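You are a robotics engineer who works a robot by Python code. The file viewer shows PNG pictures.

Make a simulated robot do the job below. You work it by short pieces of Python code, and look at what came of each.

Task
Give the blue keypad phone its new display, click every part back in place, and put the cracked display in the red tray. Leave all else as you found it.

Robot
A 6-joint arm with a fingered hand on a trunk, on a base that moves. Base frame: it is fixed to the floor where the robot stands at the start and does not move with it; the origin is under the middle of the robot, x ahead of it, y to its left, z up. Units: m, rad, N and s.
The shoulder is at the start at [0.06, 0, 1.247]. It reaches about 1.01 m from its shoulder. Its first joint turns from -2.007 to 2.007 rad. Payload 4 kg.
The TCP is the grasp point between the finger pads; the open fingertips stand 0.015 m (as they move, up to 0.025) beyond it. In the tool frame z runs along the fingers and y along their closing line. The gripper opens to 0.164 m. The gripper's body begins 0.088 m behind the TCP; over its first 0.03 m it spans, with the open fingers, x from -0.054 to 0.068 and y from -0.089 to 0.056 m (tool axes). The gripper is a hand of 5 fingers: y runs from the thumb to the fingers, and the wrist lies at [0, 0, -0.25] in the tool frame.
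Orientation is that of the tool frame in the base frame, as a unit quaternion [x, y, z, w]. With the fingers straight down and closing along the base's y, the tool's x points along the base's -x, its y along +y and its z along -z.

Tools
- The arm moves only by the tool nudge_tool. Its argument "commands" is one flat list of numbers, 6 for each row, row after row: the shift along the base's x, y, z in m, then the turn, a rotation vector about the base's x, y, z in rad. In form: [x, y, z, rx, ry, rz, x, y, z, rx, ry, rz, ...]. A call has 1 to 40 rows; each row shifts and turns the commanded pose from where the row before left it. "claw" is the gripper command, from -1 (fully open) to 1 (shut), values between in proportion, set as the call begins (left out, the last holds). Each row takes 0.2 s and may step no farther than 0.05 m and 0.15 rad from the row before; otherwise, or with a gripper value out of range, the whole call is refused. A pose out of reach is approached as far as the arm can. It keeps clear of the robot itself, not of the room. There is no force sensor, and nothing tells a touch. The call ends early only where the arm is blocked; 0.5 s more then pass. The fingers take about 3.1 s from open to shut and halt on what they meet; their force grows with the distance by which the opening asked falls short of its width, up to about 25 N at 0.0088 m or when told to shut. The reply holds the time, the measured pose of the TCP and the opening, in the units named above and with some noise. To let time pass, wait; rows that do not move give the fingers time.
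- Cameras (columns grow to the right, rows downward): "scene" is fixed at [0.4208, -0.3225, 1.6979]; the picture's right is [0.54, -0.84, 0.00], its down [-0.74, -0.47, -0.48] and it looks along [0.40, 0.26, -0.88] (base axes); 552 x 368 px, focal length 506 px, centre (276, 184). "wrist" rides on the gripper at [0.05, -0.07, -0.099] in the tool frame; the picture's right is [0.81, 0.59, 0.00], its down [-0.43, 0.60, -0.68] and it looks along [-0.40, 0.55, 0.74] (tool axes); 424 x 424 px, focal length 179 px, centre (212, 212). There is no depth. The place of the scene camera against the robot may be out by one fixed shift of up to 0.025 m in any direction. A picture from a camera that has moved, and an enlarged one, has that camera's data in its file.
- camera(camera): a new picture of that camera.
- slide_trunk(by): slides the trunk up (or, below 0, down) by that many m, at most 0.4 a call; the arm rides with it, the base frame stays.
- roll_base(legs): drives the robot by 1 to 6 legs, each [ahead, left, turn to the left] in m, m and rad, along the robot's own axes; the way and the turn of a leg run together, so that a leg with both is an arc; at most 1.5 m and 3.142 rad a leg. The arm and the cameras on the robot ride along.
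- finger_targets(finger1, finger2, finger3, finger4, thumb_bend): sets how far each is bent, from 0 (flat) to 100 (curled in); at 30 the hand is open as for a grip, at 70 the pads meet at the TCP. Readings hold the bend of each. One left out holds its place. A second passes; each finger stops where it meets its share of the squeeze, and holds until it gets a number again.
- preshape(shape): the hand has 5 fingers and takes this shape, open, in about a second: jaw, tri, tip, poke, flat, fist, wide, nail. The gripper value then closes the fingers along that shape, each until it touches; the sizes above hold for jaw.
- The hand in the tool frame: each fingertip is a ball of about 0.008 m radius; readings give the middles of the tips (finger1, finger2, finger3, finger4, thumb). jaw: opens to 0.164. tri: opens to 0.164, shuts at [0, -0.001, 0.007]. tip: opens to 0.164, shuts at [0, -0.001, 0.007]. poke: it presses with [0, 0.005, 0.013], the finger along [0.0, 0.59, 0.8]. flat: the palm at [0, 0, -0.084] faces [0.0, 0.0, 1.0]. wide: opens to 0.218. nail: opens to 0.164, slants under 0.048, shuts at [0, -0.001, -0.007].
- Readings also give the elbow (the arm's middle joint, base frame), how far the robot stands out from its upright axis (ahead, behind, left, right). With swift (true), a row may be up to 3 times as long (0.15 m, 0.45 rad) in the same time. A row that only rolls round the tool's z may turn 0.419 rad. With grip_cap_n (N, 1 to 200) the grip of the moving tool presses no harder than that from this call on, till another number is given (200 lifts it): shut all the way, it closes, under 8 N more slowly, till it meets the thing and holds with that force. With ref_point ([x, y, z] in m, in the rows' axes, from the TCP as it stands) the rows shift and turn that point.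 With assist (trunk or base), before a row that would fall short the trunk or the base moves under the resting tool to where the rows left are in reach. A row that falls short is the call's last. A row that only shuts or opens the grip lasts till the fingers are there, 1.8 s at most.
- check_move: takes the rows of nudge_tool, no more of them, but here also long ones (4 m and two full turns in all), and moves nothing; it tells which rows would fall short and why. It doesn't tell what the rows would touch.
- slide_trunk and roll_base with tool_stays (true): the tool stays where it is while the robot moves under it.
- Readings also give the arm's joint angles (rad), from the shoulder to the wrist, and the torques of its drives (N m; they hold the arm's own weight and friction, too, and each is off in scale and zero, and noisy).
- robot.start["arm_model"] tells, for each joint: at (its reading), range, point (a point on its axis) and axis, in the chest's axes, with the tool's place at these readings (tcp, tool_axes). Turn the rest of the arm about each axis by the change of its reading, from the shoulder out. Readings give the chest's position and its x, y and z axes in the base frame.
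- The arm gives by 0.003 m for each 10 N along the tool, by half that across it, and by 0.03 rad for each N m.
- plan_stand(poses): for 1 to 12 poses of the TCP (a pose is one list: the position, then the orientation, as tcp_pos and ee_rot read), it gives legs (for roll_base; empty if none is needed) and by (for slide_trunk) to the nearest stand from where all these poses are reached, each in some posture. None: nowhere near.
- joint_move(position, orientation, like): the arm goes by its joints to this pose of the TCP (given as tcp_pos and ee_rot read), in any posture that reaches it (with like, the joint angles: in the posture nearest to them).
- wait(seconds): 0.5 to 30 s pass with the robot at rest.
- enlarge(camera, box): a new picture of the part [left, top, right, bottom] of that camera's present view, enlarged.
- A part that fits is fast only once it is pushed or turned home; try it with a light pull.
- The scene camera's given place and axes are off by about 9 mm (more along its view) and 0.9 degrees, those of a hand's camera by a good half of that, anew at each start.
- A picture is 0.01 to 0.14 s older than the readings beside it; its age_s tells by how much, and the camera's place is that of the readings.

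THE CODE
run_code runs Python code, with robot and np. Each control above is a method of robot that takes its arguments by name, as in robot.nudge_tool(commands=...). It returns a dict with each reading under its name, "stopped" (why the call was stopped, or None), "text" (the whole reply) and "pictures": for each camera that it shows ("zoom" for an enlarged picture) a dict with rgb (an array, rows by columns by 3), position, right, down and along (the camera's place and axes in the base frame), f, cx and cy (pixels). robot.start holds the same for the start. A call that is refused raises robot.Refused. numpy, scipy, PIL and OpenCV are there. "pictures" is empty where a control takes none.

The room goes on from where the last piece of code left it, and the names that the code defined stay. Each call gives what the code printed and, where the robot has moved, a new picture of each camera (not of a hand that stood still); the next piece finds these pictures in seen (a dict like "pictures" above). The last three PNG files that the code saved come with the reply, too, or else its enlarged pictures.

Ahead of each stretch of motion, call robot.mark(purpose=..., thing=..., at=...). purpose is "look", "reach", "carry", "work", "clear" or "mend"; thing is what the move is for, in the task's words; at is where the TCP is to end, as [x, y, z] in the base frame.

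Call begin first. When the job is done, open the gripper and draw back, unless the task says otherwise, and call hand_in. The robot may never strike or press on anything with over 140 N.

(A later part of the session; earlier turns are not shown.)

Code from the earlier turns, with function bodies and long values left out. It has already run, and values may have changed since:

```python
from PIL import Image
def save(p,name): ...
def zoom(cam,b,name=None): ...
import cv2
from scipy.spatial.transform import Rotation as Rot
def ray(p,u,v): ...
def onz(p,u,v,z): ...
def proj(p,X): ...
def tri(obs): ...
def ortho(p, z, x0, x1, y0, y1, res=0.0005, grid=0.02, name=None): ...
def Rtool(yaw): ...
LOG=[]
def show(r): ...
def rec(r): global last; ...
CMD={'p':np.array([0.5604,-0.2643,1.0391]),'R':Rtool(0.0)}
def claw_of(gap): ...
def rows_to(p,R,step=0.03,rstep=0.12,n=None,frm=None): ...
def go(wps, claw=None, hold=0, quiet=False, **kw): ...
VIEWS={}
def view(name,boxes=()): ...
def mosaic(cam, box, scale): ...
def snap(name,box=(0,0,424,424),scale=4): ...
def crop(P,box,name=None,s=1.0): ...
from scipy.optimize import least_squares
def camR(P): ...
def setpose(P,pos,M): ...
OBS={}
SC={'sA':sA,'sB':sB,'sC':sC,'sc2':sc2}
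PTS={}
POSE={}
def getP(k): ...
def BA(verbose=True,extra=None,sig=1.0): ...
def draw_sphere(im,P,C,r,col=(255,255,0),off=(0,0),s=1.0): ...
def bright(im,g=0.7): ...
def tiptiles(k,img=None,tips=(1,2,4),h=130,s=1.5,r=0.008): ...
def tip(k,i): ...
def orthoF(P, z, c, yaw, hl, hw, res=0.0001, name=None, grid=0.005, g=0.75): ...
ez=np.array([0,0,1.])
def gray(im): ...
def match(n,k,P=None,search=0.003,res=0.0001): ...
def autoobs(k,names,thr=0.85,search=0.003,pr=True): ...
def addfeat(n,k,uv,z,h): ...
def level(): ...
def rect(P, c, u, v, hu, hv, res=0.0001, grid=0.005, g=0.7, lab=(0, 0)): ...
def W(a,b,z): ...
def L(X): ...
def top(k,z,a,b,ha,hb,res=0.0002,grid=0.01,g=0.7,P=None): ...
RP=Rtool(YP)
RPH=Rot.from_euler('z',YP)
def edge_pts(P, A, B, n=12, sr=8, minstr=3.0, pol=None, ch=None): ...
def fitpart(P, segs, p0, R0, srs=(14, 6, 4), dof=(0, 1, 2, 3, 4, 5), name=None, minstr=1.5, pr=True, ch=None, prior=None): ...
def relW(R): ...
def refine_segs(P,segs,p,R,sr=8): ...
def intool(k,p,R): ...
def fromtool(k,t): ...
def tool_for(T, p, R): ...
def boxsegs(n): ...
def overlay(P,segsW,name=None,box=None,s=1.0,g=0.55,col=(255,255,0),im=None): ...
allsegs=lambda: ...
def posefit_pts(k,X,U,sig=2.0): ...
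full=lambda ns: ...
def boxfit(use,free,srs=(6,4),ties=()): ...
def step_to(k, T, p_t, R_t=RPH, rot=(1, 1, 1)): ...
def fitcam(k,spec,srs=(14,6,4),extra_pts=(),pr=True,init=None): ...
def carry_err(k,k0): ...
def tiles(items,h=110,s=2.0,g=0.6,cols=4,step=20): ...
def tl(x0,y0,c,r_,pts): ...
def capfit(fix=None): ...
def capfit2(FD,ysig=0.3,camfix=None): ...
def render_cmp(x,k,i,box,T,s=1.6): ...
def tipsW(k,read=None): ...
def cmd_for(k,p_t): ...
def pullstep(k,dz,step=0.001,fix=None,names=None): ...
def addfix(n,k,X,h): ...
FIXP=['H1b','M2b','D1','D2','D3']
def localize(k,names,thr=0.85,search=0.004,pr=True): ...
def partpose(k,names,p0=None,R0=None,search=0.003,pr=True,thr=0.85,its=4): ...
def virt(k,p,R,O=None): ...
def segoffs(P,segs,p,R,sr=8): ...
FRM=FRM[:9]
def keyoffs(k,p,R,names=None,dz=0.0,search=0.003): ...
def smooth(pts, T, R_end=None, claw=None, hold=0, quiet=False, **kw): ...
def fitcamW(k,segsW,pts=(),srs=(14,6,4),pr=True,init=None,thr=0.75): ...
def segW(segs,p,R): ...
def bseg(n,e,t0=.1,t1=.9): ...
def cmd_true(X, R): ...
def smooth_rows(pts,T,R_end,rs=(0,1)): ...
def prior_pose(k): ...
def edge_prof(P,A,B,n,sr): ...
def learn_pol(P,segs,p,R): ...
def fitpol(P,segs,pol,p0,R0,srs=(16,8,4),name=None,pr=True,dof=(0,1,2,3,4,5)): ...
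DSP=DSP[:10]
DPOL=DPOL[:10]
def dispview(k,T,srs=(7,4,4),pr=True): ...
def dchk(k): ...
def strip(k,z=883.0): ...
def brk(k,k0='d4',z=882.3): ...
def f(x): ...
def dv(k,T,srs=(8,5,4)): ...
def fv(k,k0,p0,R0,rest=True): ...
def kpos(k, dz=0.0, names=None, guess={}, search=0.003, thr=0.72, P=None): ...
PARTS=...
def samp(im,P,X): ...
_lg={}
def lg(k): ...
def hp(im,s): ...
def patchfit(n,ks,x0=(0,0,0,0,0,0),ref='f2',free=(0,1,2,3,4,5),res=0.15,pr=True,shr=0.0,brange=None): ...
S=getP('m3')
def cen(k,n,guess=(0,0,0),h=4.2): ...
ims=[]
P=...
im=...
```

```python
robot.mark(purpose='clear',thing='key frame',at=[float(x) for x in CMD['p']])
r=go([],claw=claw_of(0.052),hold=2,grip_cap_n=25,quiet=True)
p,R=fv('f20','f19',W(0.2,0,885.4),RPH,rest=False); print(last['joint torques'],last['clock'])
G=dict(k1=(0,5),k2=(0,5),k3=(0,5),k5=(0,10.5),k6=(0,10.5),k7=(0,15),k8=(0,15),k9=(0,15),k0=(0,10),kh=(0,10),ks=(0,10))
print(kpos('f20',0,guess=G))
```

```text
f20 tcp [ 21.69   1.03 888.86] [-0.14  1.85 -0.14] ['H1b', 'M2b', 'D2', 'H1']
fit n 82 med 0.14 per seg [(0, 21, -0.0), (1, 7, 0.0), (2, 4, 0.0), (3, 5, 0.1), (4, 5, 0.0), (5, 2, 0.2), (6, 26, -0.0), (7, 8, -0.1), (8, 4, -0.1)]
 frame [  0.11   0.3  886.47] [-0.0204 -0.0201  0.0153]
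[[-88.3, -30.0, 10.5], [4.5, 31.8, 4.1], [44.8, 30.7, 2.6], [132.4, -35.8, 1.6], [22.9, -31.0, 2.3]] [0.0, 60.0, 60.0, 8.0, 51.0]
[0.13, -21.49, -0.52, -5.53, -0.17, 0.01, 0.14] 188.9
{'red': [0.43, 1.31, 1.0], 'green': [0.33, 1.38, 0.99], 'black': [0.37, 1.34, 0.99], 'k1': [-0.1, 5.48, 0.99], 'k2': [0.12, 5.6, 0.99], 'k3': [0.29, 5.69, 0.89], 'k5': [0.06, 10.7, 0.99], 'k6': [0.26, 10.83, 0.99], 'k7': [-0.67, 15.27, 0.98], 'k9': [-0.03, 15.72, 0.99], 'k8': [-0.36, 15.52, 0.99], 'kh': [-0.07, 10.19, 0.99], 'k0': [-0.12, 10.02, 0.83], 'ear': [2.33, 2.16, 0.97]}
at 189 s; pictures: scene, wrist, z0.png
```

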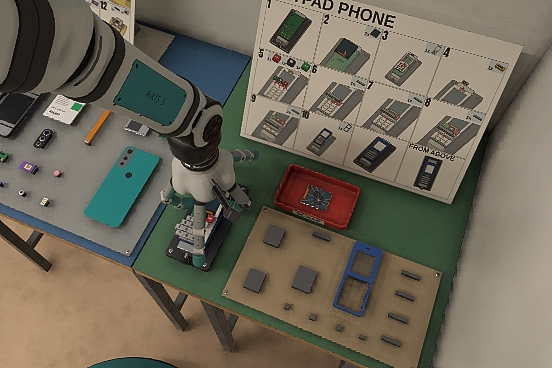

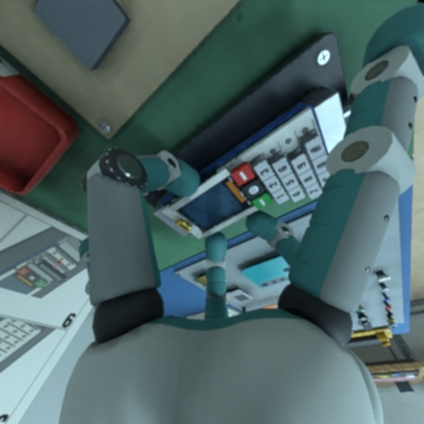

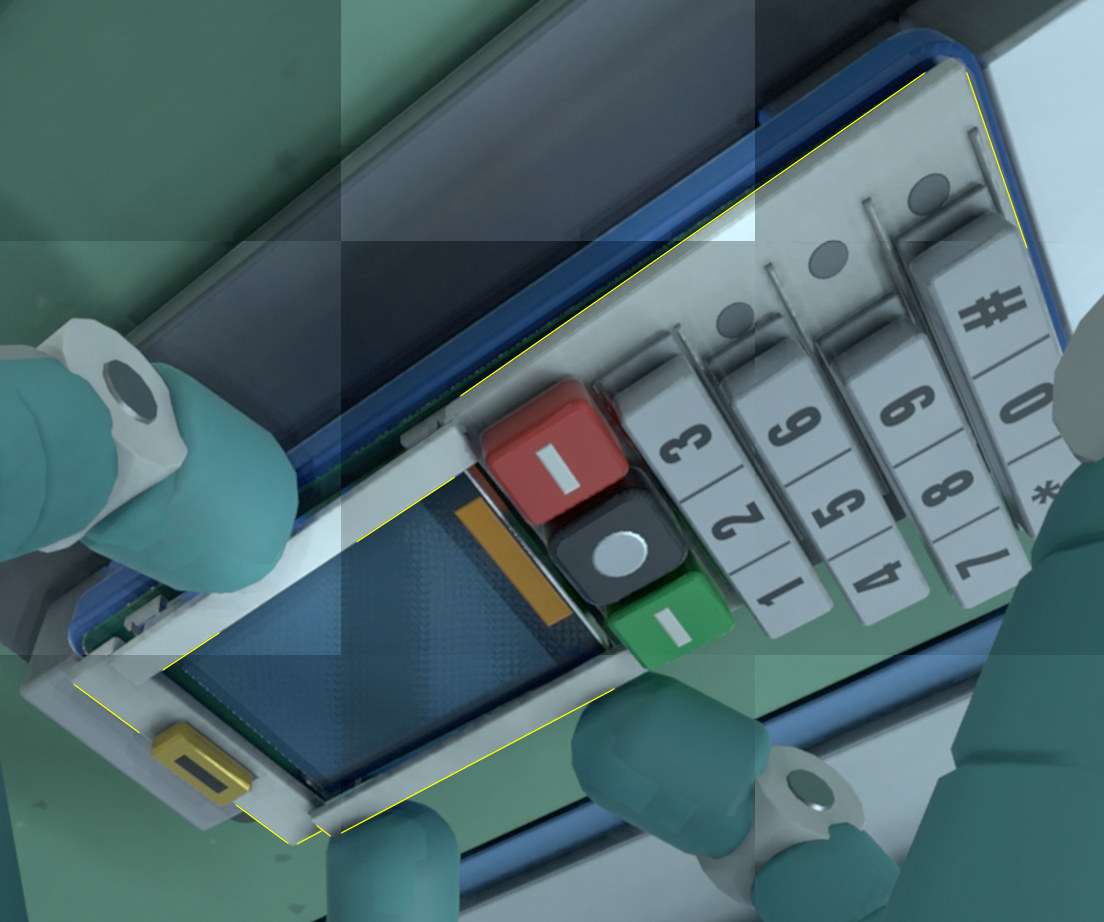

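```python
for k in ['f17','f18','f19','f20']:
    try: print(k,np.round(strip(k),3))
    except Exception as e: print(k,e)
P=mosaic('scene',(170,175,250,265),6); SC['m4']=P
X,im=cen('m4','red',(0.6,0.8,0)); print('scene red',np.round(L(X)-L(PTS['red'])-np.array([-0.1,0.14,0]),2))
X,im=cen('m3','red',(0.6,0.8,0)); print('scene red before',np.round(L(X)-L(PTS['red'])-np.array([-0.1,0.14,0]),2))
for k in ['f19','f20']:
    X,im=cen(k,'red',(0.4,1.2,0)); print(k,np.round(L(X)-L(PTS['red'])-np.array([-0.1,0.16,0]),2))
crop(VIEWS['f20'],(900,850,1650,1500),'z0.png',1.8)
Image.fromarray(cv2.resize(bright(P['rgb'],0.6),None,fx=2.2,fy=2.2,interpolation=cv2.INTER_CUBIC)).save('z1.png')
```

```text
f17 [-0.31  22.17   4.244 -0.001]
f18 [-0.362 22.178  4.147 -0.002]
f19 [-0.386 22.175  4.193 -0.003]
f20 [-0.325 22.168  4.251 -0.001]
scene red [0.59 0.79 0.  ]
scene red before [0.69 0.63 0.  ]
f19 [0.52 1.01 0.  ]
f20 [0.43 1.31 0.  ]
at 189 s; pictures: z0.png, z1.png
```

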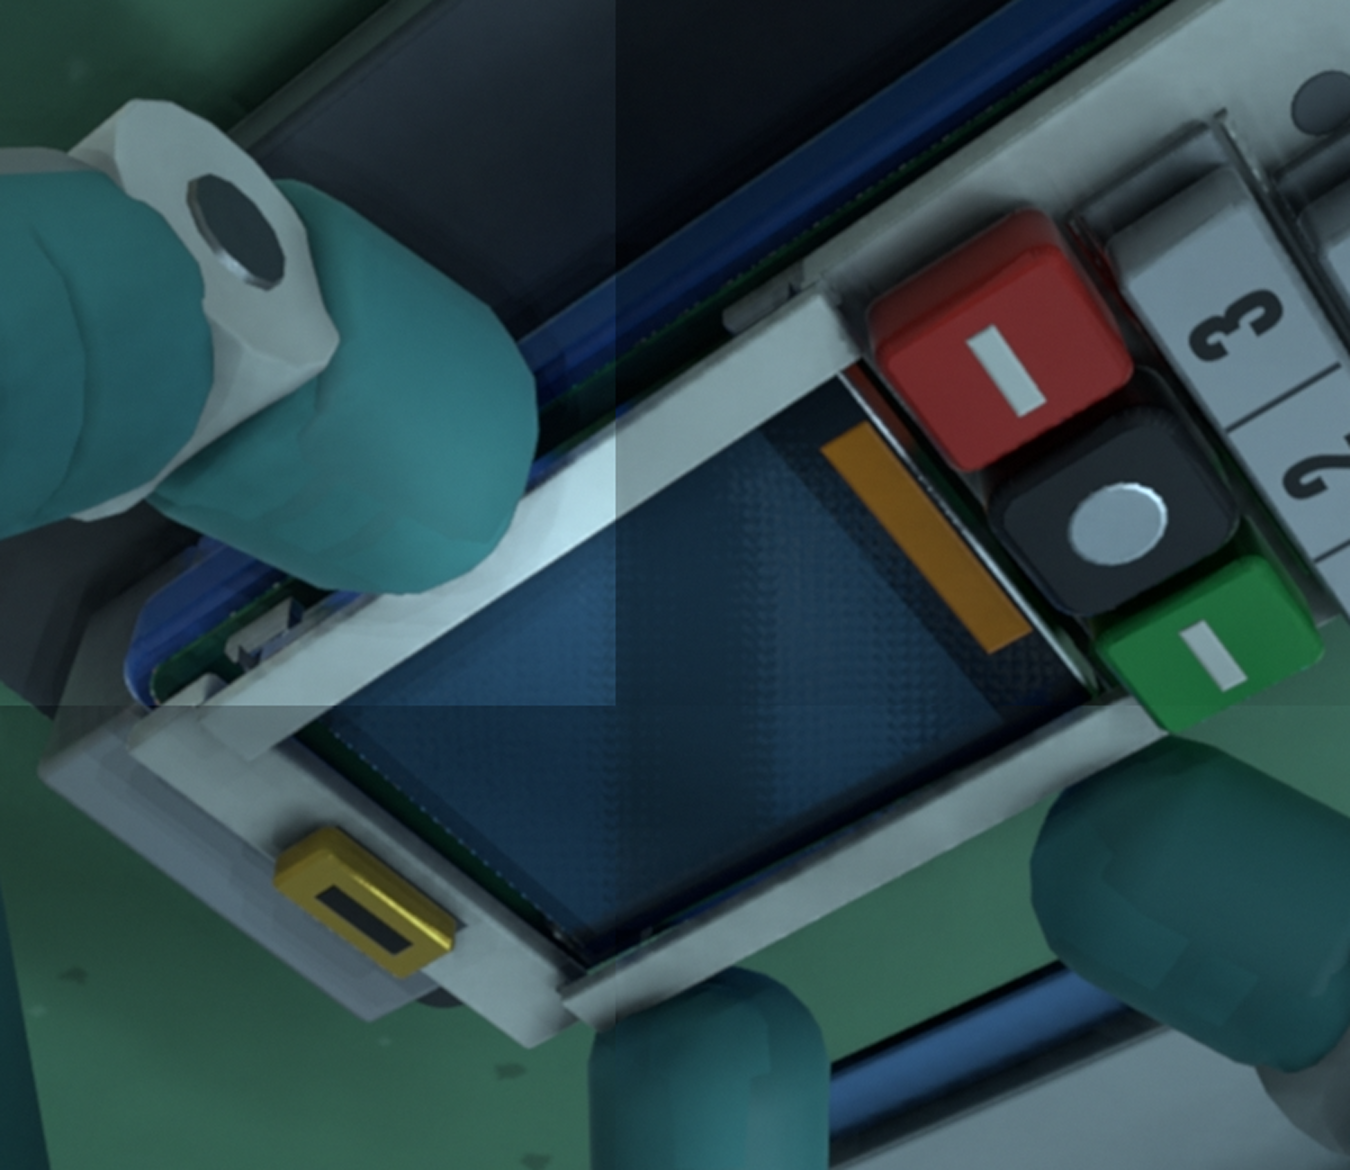

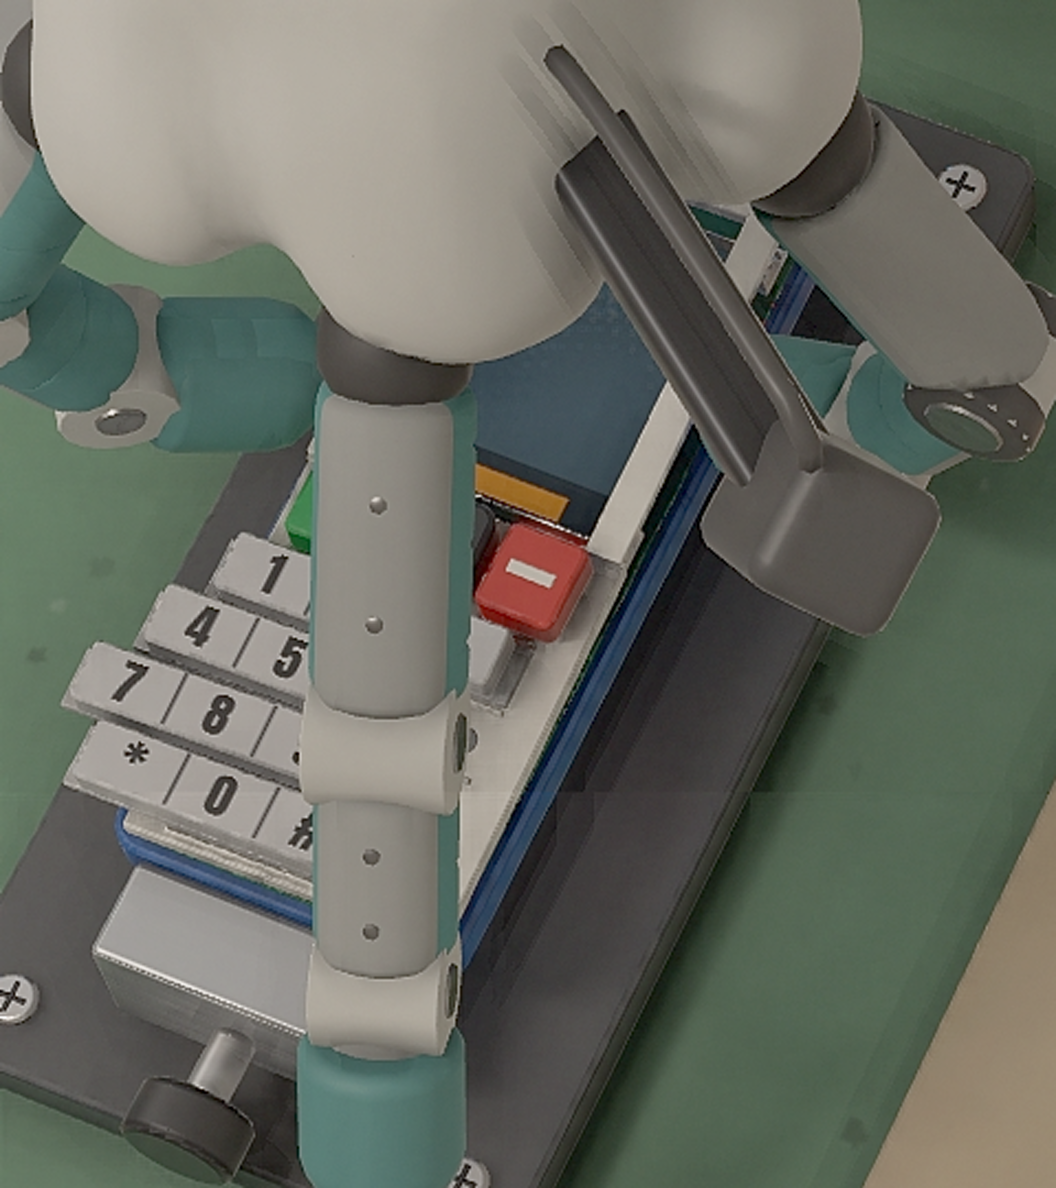

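```python
def inhand(k,guess=2.6,roll=0.02,b=-1.5,a=2.2):
    tp,tR=POSE.get(k,VIEWS[k]['cmd']); P=getP(k); Rh=tR*RP.inv()*RPH; best=None
    for rl in (0,0.03,0.06):
      for bb in (-3,-2,-1,0):
        p0=tp+Rh.apply(np.array([a,bb,-guess])*1e-3)
        try:
            p,R=fitpol(P,DSP,DPOL,p0,Rh*Rot.from_rotvec([rl,0,0]),srs=(8,5,4),pr=False)
        except Exception: continue
        d=Rh.inv().apply(p-tp)*1e3; rv=(Rh.inv()*R).as_rotvec()
        sc=0
        for kk,(A,B) in enumerate(DSP):
            t,uv,nn,s,gr=edge_prof(P,p+R.apply(np.array(A)*1e-3),p+R.apply(np.array(B)*1e-3),6,4); v=DPOL[kk]; m=gr@v/np.linalg.norm(v)**2; sc+=np.clip(m[:,len(s)//2],-1,1).mean()
        if best is None or sc>best[0]: best=(sc,d,rv,L(p),relW(R))
    rd=VIEWS[k]['read']
    print(k,'sc',round(best[0],1),'inhand',np.round(best[1],2),np.round(best[2],4),'world',best[3],best[4],'pose-cmd',np.round(RPH.inv().apply(tp-VIEWS[k]['cmd'][0])*1e3,2),rd['joint torques'])
for k in ['d5','d6','t1','n2','n3','n4','n5','n6','n7','n8','n16','n17','n18','n19','n52','n53']:
    try: inhand(k)
    except Exception as e: print(k,'x',e)
crop(VIEWS['n7'],(900,850,1650,1500),'z0.png',1.2)
```

```text
d5 sc 7.0 inhand [ 2.08 -1.54 -2.27] [ 0.0049 -0.0052 -0.0053] world [ 24.06  -0.3  882.88] [-0.0008 -0.0016 -0.0007] pose-cmd [0.37 2.32 0.13] [1.4, -20.84, -0.43, -4.89, -0.3, 0.06, 0.09]
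d6 sc 6.8 inhand [ 1.94 -3.28 -3.04] [ 0.0543 -0.023   0.006 ] world [ 23.19  -2.92 893.55] [ 0.0491 -0.0189  0.0103] pose-cmd [-0.36  1.45 -0.43] [0.23, -20.62, -0.92, -5.36, -0.16, 0.1, 0.12]
t1 sc 7.0 inhand [ 2.11 -3.46 -3.29] [ 0.0663 -0.0289  0.0002] world [ 112.46 -166.71  880.94] [ 0.0313 -0.0781 -1.5751] pose-cmd [-1.82  6.61 -0.36] [-0.01, -26.52, -0.32, -7.45, -0.11, -0.07, 0.15]
n2 sc 8.0 inhand [ 1.61  0.29 -2.4 ] [-0.0015 -0.0033  0.0004] world [ -72.23 -123.01  862.48] [ 0.0039 -0.0028 -0.0003] pose-cmd [ 0.59  0.57 -1.62] [0.37, -20.23, -0.64, -4.83, -0.14, -0.11, 0.14]
n3 sc 7.7 inhand [ 1.43 -2.57 -1.93] [ 0.045  -0.0017  0.0043] world [ -72.41 -125.88  862.94] [ 0.0504 -0.0012  0.0036] pose-cmd [ 0.59  0.57 -1.62] [0.36, -19.84, -0.62, -4.37, -0.03, 0.04, 0.11]
n4 sc 7.8 inhand [ 1.39 -2.69 -2.45] [ 0.021  -0.0068  0.0056] world [ -72.45 -125.99  878.42] [ 0.0264 -0.0064  0.0049] pose-cmd [ 0.59  0.57 -1.62] [-0.08, -20.19, -0.36, -4.53, -0.06, 0.07, 0.21]
n5 sc 7.8 inhand [ 1.44 -3.03 -2.43] [ 0.0196 -0.0034  0.0052] world [ 23.58  -0.   889.72] [-0.0065 -0.0006  0.0014] pose-cmd [-0.56  2.08 -0.53] [0.51, -20.78, -0.65, -5.43, -0.25, -0.05, 0.13]
n6 sc 7.8 inhand [ 1.43 -3.04 -2.41] [ 0.0193 -0.0033  0.0051] world [ 23.62   0.23 886.1 ] [-0.0069 -0.0001  0.0018] pose-cmd [-0.64  2.33 -0.24] [0.2, -21.0, -0.48, -5.75, -0.19, -0.09, 0.16]
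n7 sc 7.8 inhand [ 1.37 -3.27 -2.24] [ 0.0269 -0.0191  0.0035] world [ 24.32  -0.38 884.06] [ 0.002  -0.0171 -0.0006] pose-cmd [-0.21  2.12  0.64] [0.54, -20.57, -0.8, -5.17, -0.19, -0.06, 0.09]
n8 sc 7.9 inhand [ 1.39 -3.37 -2.07] [ 0.0319 -0.0178  0.0038] world [ 24.24  -0.39 883.51] [ 0.0062 -0.0179  0.0001] pose-cmd [-0.12  2.01  1.91] [1.0, -17.93, -0.8, -3.3, -0.22, 0.25, 0.03]
n16 sc 7.3 inhand [ 2.75 -1.79 -3.78] [0.0288 0.0099 0.0014] world [ 24.46  -0.56 895.73] [ 0.0293  0.0121 -0.0006] pose-cmd [-0.1   1.49 -0.32] [0.25, -20.72, -0.47, -5.95, -0.16, 0.01, 0.19]
n17 sc 7.6 inhand [ 2.6  -1.79 -3.89] [ 0.0223 -0.0034  0.008 ] world [ 23.59  -0.42 886.48] [-0.0003 -0.0142  0.0062] pose-cmd [-0.12  1.37 -0.04] [-0.24, -20.84, -0.41, -5.26, -0.22, -0.08, 0.19]
n18 sc 7.5 inhand [ 2.68 -1.82 -3.82] [0.025  0.0005 0.0045] world [ 23.74   0.03 883.02] [-0.0012 -0.0024  0.0022] pose-cmd [-0.33  1.43  0.01] [0.0, -20.49, -0.71, -4.71, -0.2, 0.43, 0.12]
n19 sc 7.7 inhand [ 2.57 -1.74 -1.71] [0.0275 0.0019 0.0041] world [ 23.87   0.2  882.91] [-0.0019 -0.0019  0.0039] pose-cmd [-0.28  1.46  1.77] [0.54, -17.88, -0.71, -3.9, -0.1, -0.02, 0.09]
n52 sc 7.6 inhand [ 2.05 -3.43 -2.84] [ 0.0495 -0.0023  0.0041] world [ 23.94   0.33 887.01] [0.0023 0.001  0.0018] pose-cmd [-0.7   2.9  -0.01] [0.02, -21.61, -0.6, -5.96, -0.23, 0.05, 0.18]
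n53 sc 7.7 inhand [ 2.05 -3.44 -2.83] [ 0.0494 -0.0023  0.004 ] world [ 23.8   -0.34 884.22] [0.0014 0.0014 0.0022] pose-cmd [-0.94  2.44 -0.62] [0.44, -21.3, -0.46, -5.21, -0.14, -0.08, 0.12]
at 189 s; pictures: z0.png
```

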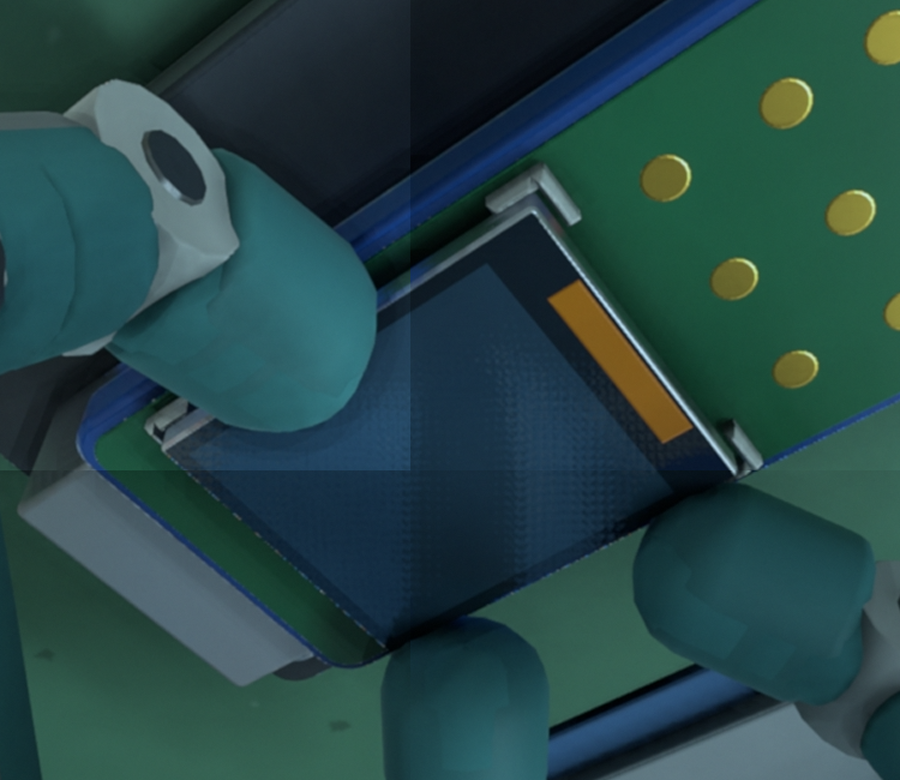

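```python
robot.mark(purpose='mend',thing='key rows',at=[float(x) for x in W(-40.3,11.4,901)])
r=smooth([CMD['p']+np.array([0,0,0.012]),W(-10,14,915),W(-39.6,29,920)],2.0,R_end=RP,quiet=True)
r=rec(robot.preshape(shape='tri')); show(r)
r=rec(robot.finger_targets(finger2=66,finger3=66)); show(r)
```

```text
t 192.1 tcp [0.6333, 0.0218, 0.9209] rot [-0.093, 0.996, -0.001, -0.004] gap 0.1513 stopped None
 tips [[0.1115, -0.0369, -0.0109], [0.0517, 0.0696, 0.0074], [-0.0512, 0.0704, 0.0068], [-0.1129, -0.0363, -0.0112], [-0.0001, -0.0873, 0.0071]] bend [0.0, 32.0, 32.0, 0.0, 33.0]
 q [-0.049, 0.557, 0.0, 2.173, 0.002, 0.417, -1.707] tau [0.09, -18.59, -0.52, -5.01, -0.12, 0.02, 0.13] chest [0.1596, 0.0011, 1.2467] base [0.1594, 0.001, 0.001]
t 193.5 tcp [0.6333, 0.0218, 0.9209] rot [-0.093, 0.996, -0.001, -0.004] gap 0.1112 stopped None
 tips [[0.1115, -0.0369, -0.0109], [0.0243, 0.034, 0.0118], [-0.0248, 0.034, 0.0119], [-0.1129, -0.0363, -0.0112], [0.0004, -0.0908, 0.0055]] bend [0.0, 52.0, 52.0, 0.0, 32.0]
 q [-0.049, 0.557, 0.0, 2.173, 0.002, 0.417, -1.707] tau [-0.03, -18.51, -0.64, -5.22, -0.12, -0.01, 0.13] chest [0.1596, 0.0011, 1.2467] base [0.1594, 0.001, 0.001]
at 194 s; pictures: scene, wrist
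```

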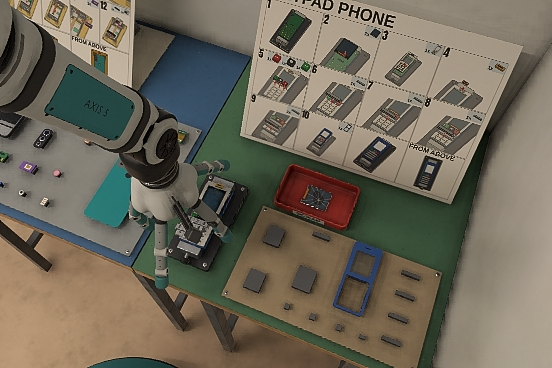

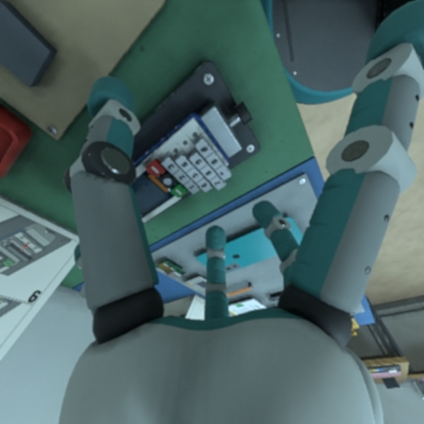

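```python
r=robot.camera(camera='wrist'); print({k:v for k,v in r.items() if k not in('pictures','text')}); print(r['text'][:600])
snap('r1',(0,0,400,300),6)
localize('r1',FIXP+['H1','H2','M2','M1'],thr=0.8); 
p,R=fitpart(getP('r1'),FRM,p,R,srs=(8,5,4),name='z0.png'); print(L(p),relW(R))
print(kpos('r1',0,guess=G))
```

```text
{'stopped': None, 'taken': ''}
taken
r1 H1b:0.84 M2b:0.93 D2:0.96 H1:0.86 H2:0.95
r1 tcp [-40.    30.61 920.03] -cmd [-0.69  1.51  0.03] rot [-0.0018  0.0091 -0.0004] res {'H1b': [0.1, -0.3], 'M2b': [0.7, -0.4], 'D2': [-0.6, 0.4], 'H1': [0.1, 0.2], 'H2': [-0.2, 0.1]}
fit n 70 med 0.12 per seg [(0, 23, 0.0), (1, 7, 0.1), (4, 1, -0.0), (5, 1, 0.0), (6, 26, 0.0), (7, 9, -0.0), (8, 3, -0.0)]
[ -1.01   0.07 888.16] [-0.0511 -0.0212  0.0136]
{'red': [0.99, 0.78, 0.99], 'green': [0.82, 0.96, 0.98], 'black': [0.99, 0.93, 0.98], 'k1': [0.18, 5.3, 0.98], 'k2': [0.43, 5.36, 0.97], 'k3': [0.77, 5.32, 0.84], 'k5': [0.3, 10.58, 0.99], 'k6': [0.57, 10.62, 0.99], 'k7': [-0.65, 15.41, 0.98], 'k9': [0.15, 15.63, 0.99], 'k8': [-0.27, 15.54, 0.99], 'kh': [0.11, 10.14, 0.99], 'k0': [-0.1, 10.06, 0.99], 'ks': [-0.33, 9.97, 0.99]}
at 194 s; pictures: z0.png
```

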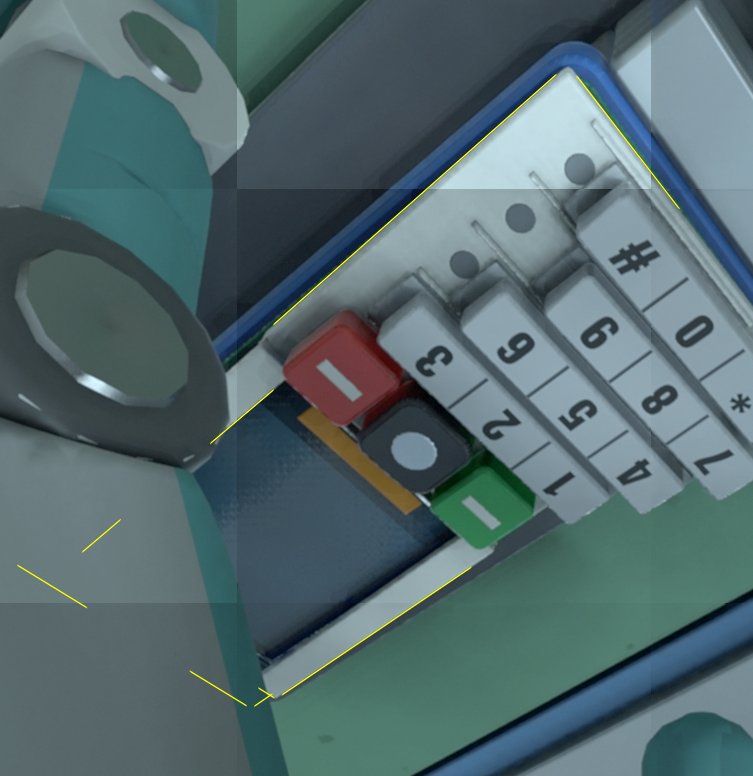

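```python
r=go([(W(-39.8,30,912),RP,0.002)])
```

```text
t 194.9 tcp [0.6345, 0.0208, 0.9116] rot [-0.093, 0.996, -0.001, -0.004] gap 0.1112 stopped None
 tips [[0.1115, -0.0369, -0.0109], [0.0099, 0.0134, 0.0069], [-0.0092, 0.0136, 0.0071], [-0.1129, -0.0363, -0.0112], [0.0004, -0.0908, 0.0055]] bend [0.0, 66.0, 66.0, 0.0, 32.0]
 q [-0.051, 0.578, 0.0, 2.171, 0.002, 0.398, -1.707] tau [0.2, -18.17, -0.66, -5.27, -0.12, -0.02, 0.16] chest [0.1596, 0.0011, 1.2467] base [0.1594, 0.001, 0.001]
 cmd [0.6339 0.0212 0.912 ] err mm [ 0.6 -0.4 -0.4] rot err [-0.0027  0.0078 -0.0005]
at 195 s; pictures: scene, wrist
```

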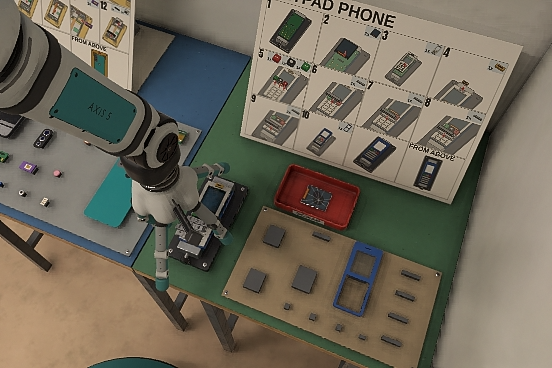

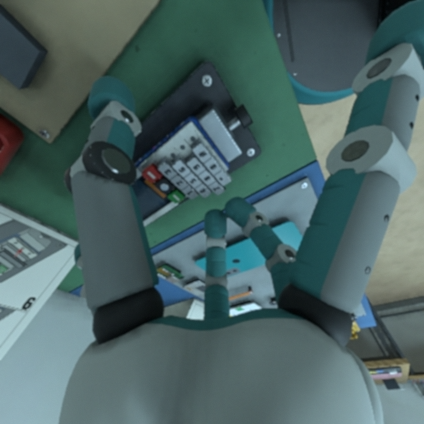

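```python
def kv(k,G,dz=0,frame=None,box=(700,400,2000,1500),s=1.0):
    snap(k,(0,0,400,300),6)
    localize(k,FIXP+['H1','H2','M2','M1'],thr=0.8,pr=False); print(k,'tcp',L(POSE[k][0]),np.round(RPH.inv().apply(POSE[k][0]-CMD['p'])*1e3,2),list(OBS[k]),'tau',LOG[-1]['joint torques'])
    print(' tips',tipsW(k)[[1,2,4]].tolist())
    print(' ',kpos(k,dz,guess=G))
    crop(VIEWS[k],box,'z0.png',s)
r=go([(W(-39.8,29.5,901.2),RP,0.004)],quiet=True)
r=go([(W(-39.8,15.2,901.2),RP,0.002)],quiet=True)
G5={n:(0,5) for n in ['k1','k2','k3','k5','k6','k7','k8','k9','k0','kh','ks']}
kv('r2',G5)
```

```text
r2 tcp [-41.23  16.68 901.26] [-1.43  1.48  0.06] ['H1b', 'M2b', 'D2', 'H1', 'H2'] tau [0.32, -19.1, -0.61, -4.67, -0.18, 0.09, 0.13]
 tips [[-48.96, 32.85, 890.1], [-29.86, 33.07, 889.72], [-39.33, -71.34, 891.61]]
  {'red': [1.43, 1.09, 0.99], 'green': [1.06, 1.29, 0.98], 'black': [1.24, 1.23, 0.97], 'k1': [0.21, 5.14, 0.98], 'k2': [0.58, 5.19, 0.99], 'k3': [1.09, 5.19, 0.87], 'k5': [0.17, 4.69, 0.97], 'k6': [0.47, 4.7, 0.97], 'k7': [-0.63, 5.12, 0.93], 'k9': [0.67, 5.32, 0.98], 'k8': [-0.01, 5.26, 0.95], 'kh': [0.12, 5.02, 0.98], 'k0': [-0.22, 4.95, 0.99], 'ks': [-0.56, 4.88, 0.95]}
at 198 s; pictures: scene, wrist, z0.png
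```

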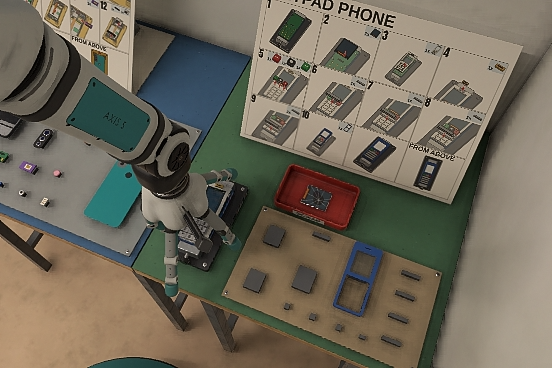

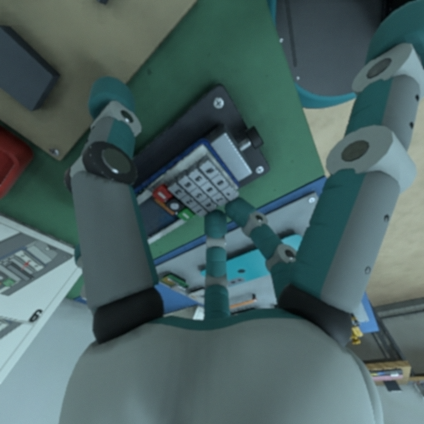

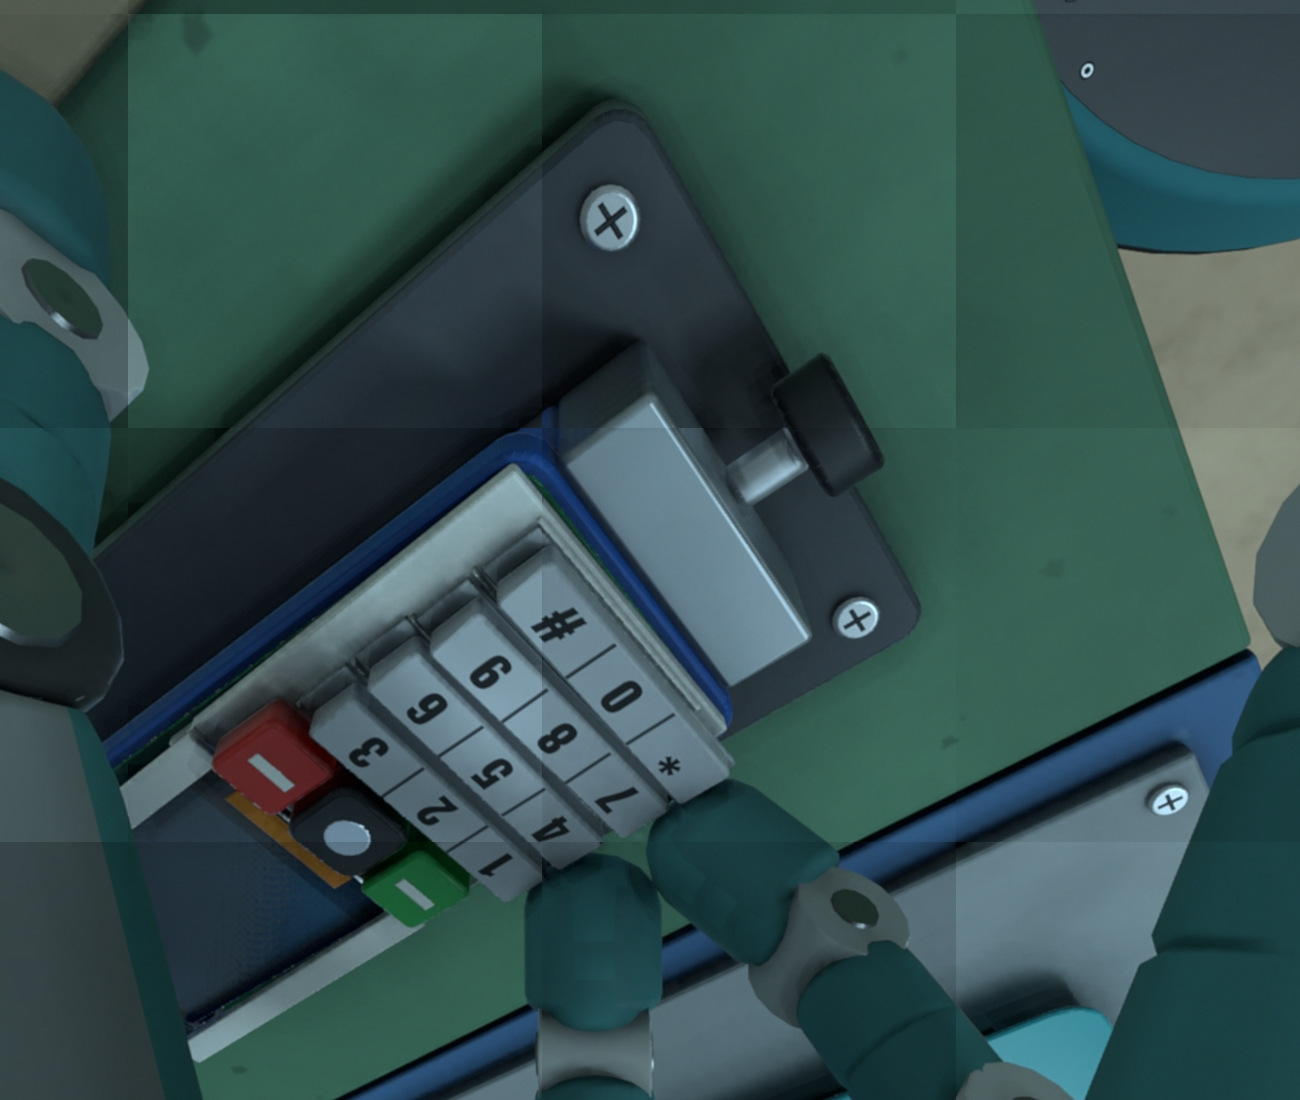

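```python
r=go([(CMD['p']+RPH.apply(np.array([1.0,-2.9,0])*1e-3),None,0.001)],quiet=True)
G2={n:(0,2) for n in G5}
kv('r3',G2)
```

```text
r3 tcp [-39.84  13.4  900.17] [-1.04  1.1  -1.03] ['H1b', 'M2b', 'D2', 'H1', 'H2'] tau [0.33, -18.92, -0.77, -4.84, -0.09, -0.09, 0.15]
 tips [[-47.06, 29.57, 889.2], [-28.46, 29.78, 888.63], [-37.96, -74.62, 890.54]]
  {'red': [1.24, 0.7, 0.99], 'green': [0.87, 1.25, 0.98], 'black': [1.29, 0.96, 0.98], 'k1': [0.6, 0.67, 0.98], 'k2': [0.79, 0.56, 0.99], 'k3': [1.07, 0.43, 0.87], 'k5': [0.77, 0.55, 0.97], 'k6': [1.21, 0.42, 0.97], 'k7': [0.18, 0.88, 0.98], 'k9': [0.68, 0.65, 0.99], 'k8': [0.42, 0.79, 0.95], 'kh': [0.65, 0.79, 0.96], 'k0': [0.23, 0.92, 0.99], 'ks': [-0.19, 1.08, 0.95]}
at 206 s; pictures: scene, wrist, z0.png
```

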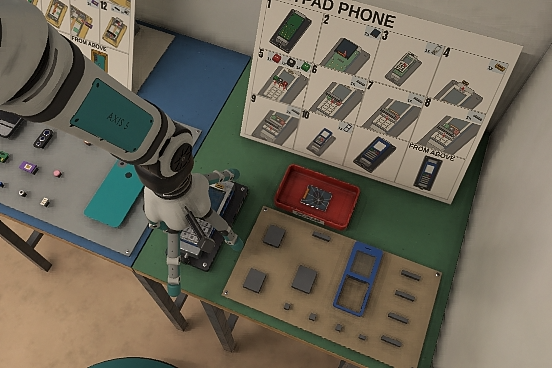

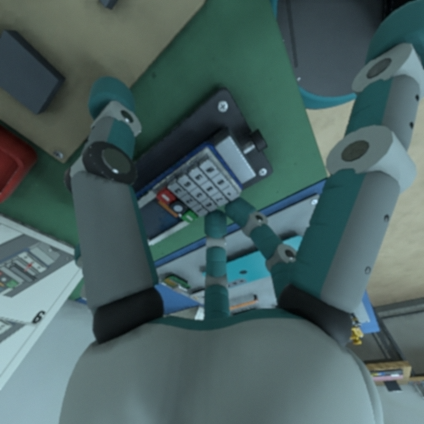

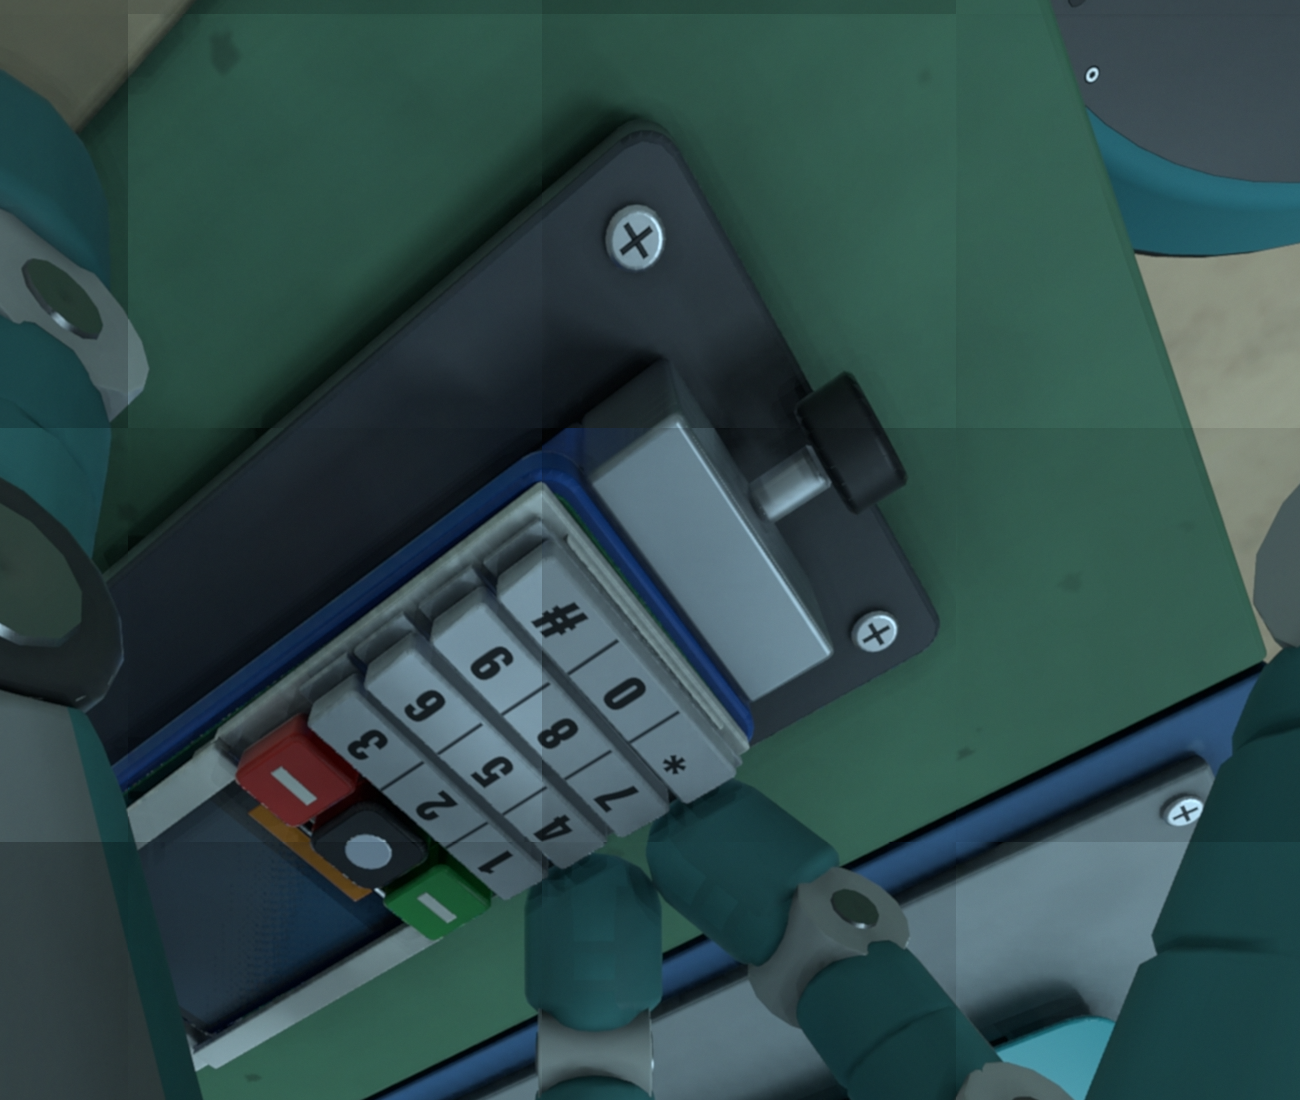

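```python
kv('r4',{})
p,R=fitpart(getP('r4'),[FRM[i] for i in (0,1,6,7,8)],W(0.1,0.3,886.5),RPH*Rot.from_rotvec([0,-0.02,0.018]),srs=(10,6,4),name='z1.png'); print(L(p),relW(R))
```

```text
r4 tcp [-39.83  13.39 900.17] [-1.03  1.09 -1.03] ['H1b', 'M2b', 'D2', 'H1', 'H2'] tau [0.33, -18.92, -0.77, -4.84, -0.09, -0.09, 0.15]
 tips [[-47.05, 29.56, 889.21], [-28.45, 29.77, 888.63], [-37.97, -74.63, 890.54]]
  {'red': [1.24, 0.69, 0.99], 'green': [0.88, 1.23, 0.98], 'black': [1.28, 0.93, 0.98], 'k1': [0.6, 0.67, 0.97], 'k2': [0.79, 0.56, 0.99], 'k3': [1.07, 0.43, 0.87], 'k5': [0.78, 0.54, 0.97], 'k6': [1.22, 0.42, 0.97], 'k7': [0.18, 0.88, 0.98], 'k9': [0.68, 0.65, 0.99], 'k8': [0.42, 0.79, 0.92], 'kh': [0.65, 0.8, 0.93], 'k0': [0.23, 0.92, 0.99], 'ks': [-0.18, 1.08, 0.95]}
fit n 68 med 0.1 per seg [(0, 23, -0.0), (1, 7, -0.0), (2, 26, -0.0), (3, 9, -0.1), (4, 3, -0.1)]
[ -0.84  -0.2  886.88] [-0.0115 -0.0083  0.0191]
at 206 s; pictures: z0.png, z1.png
```

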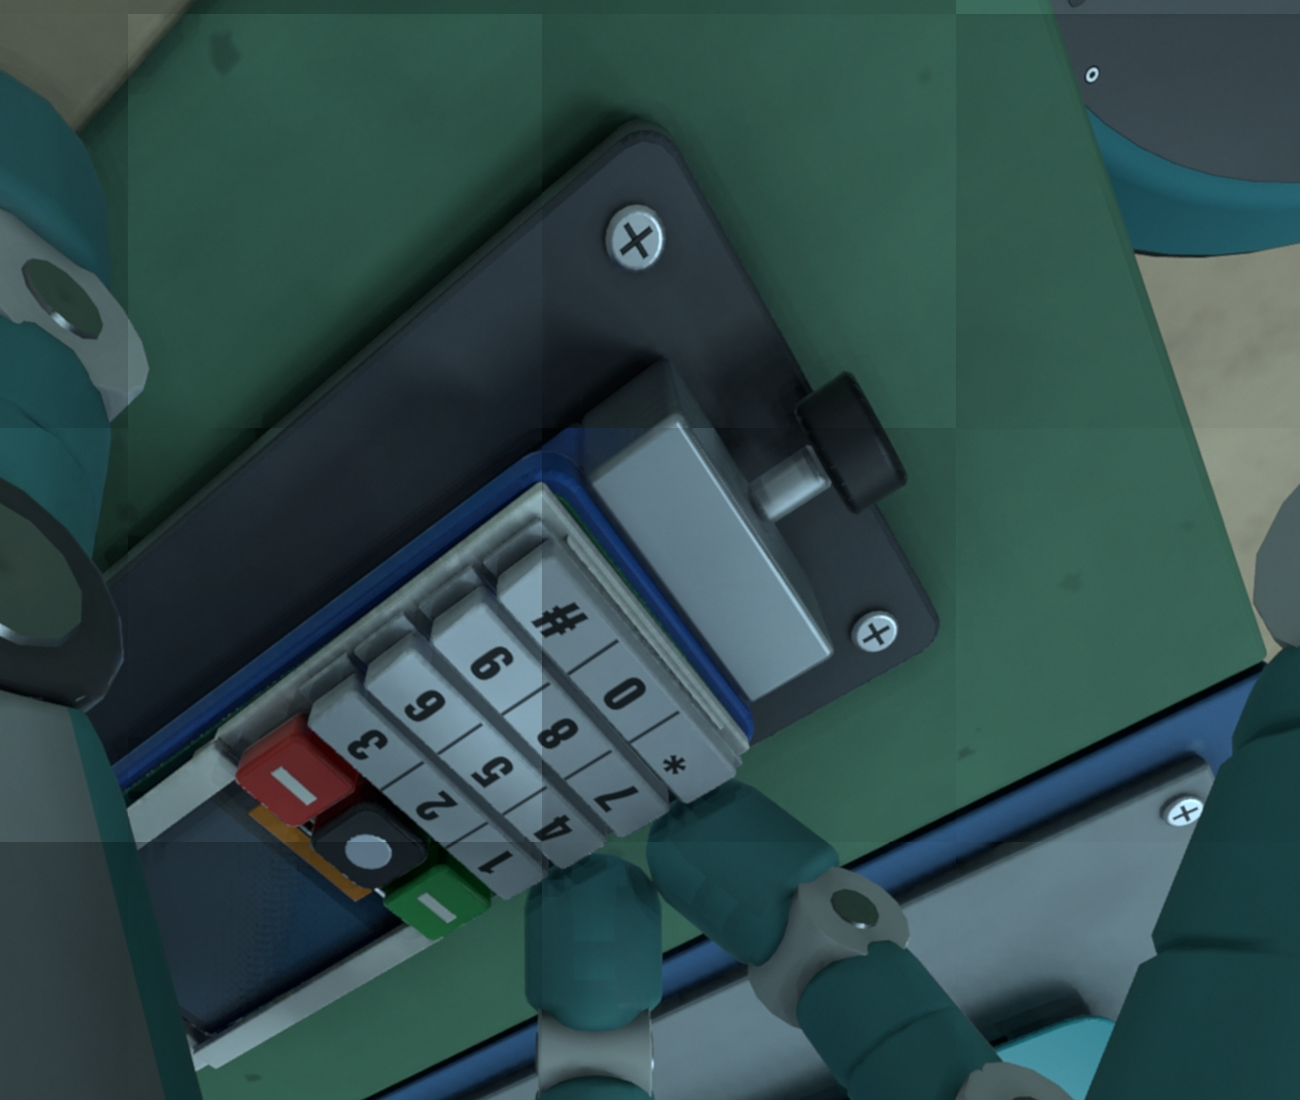

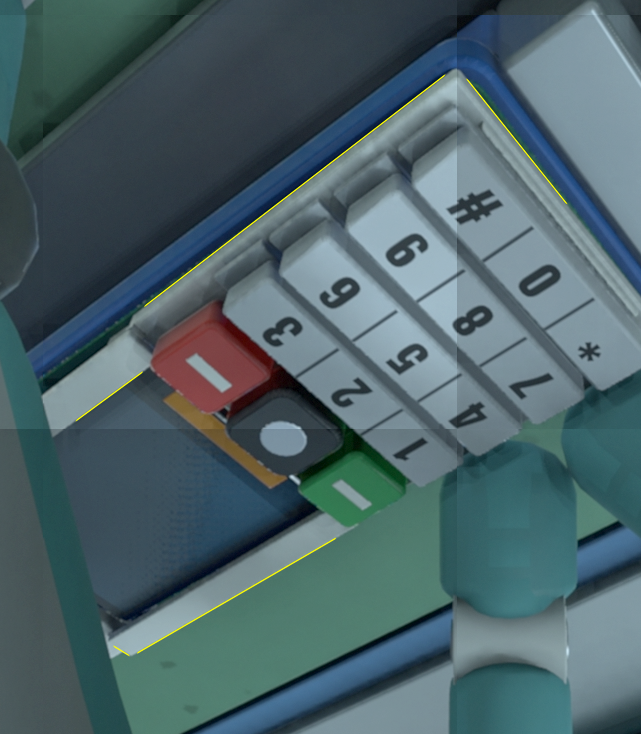

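```python
robot.mark(purpose='reach',thing='key frame',at=[float(x) for x in W(17.7,-0.3,907)])
r=smooth([CMD['p']+RPH.apply(np.array([0,4,6])*1e-3),W(-25,12,918),W(10,0,916),W(18.4,-2.0,909.5)],3.0,claw=claw_of(0.030),grip_cap_n=25)
p,R=fv('r5','r4',W(0,0.2,886.8),RPH*Rot.from_rotvec([-0.01,-0.01,0.018]),rest=False); print(kpos('r5',0))
```

```text
t 211.1 tcp [0.6966, 0.001, 0.9087] rot [-0.093, 0.996, -0.001, -0.004] gap 0.0295 stopped None
 tips [[0.112, -0.0361, -0.0099], [0.0131, 0.018, 0.0055], [-0.0128, 0.0177, 0.0072], [-0.1125, -0.036, -0.0106], [-0.0002, -0.0225, 0.0073]] bend [0.0, 63.0, 63.0, 0.0, 63.0]
 q [0.0, 0.679, 0.0, 1.969, 0.0, 0.501, -1.756] tau [-0.1, -20.94, -0.65, -5.76, -0.14, -0.06, 0.13] chest [0.1599, 0.001, 1.2467] base [0.1594, 0.001, 0.001]
 cmd [0.697  0.0006 0.9095] err mm [-0.4  0.4 -0.8] rot err [-0.0027  0.0078 -0.0005]
r5 tcp [ 17.13  -0.8  908.74] [-1.27  1.2  -0.76] ['H1b', 'M2b', 'D2', 'H1']
fit n 60 med 0.16 per seg [(0, 9, -0.1), (1, 7, -0.2), (2, 1, 0.1), (3, 5, -0.1), (4, 1, -1.0), (5, 4, -0.0), (6, 26, -0.0), (7, 4, -0.2), (8, 3, 0.6)]
 frame [ -0.89  -0.33 887.1 ] [-0.0215 -0.0245  0.024 ]
[[-91.7, -32.1, 29.6], [7.9, 19.9, 12.1], [33.8, 19.0, 9.6], [132.6, -37.5, 23.1], [20.2, -20.9, 9.1]] [0.0, 63.0, 63.0, 0.0, 63.0]
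{'red': [0.09, 0.9, 0.96], 'green': [0.03, 0.8, 0.96], 'black': [0.22, 0.78, 0.99], 'k1': [-0.32, 0.51, 0.99], 'k2': [-0.03, 0.4, 0.99], 'k3': [0.21, 0.33, 0.89], 'k5': [-1.62, -0.32, 0.86], 'k0': [-0.64, 0.97, 0.88], 'ear': [1.8, 1.78, 0.98]}
at 211 s; pictures: scene, wrist, z0.png
```

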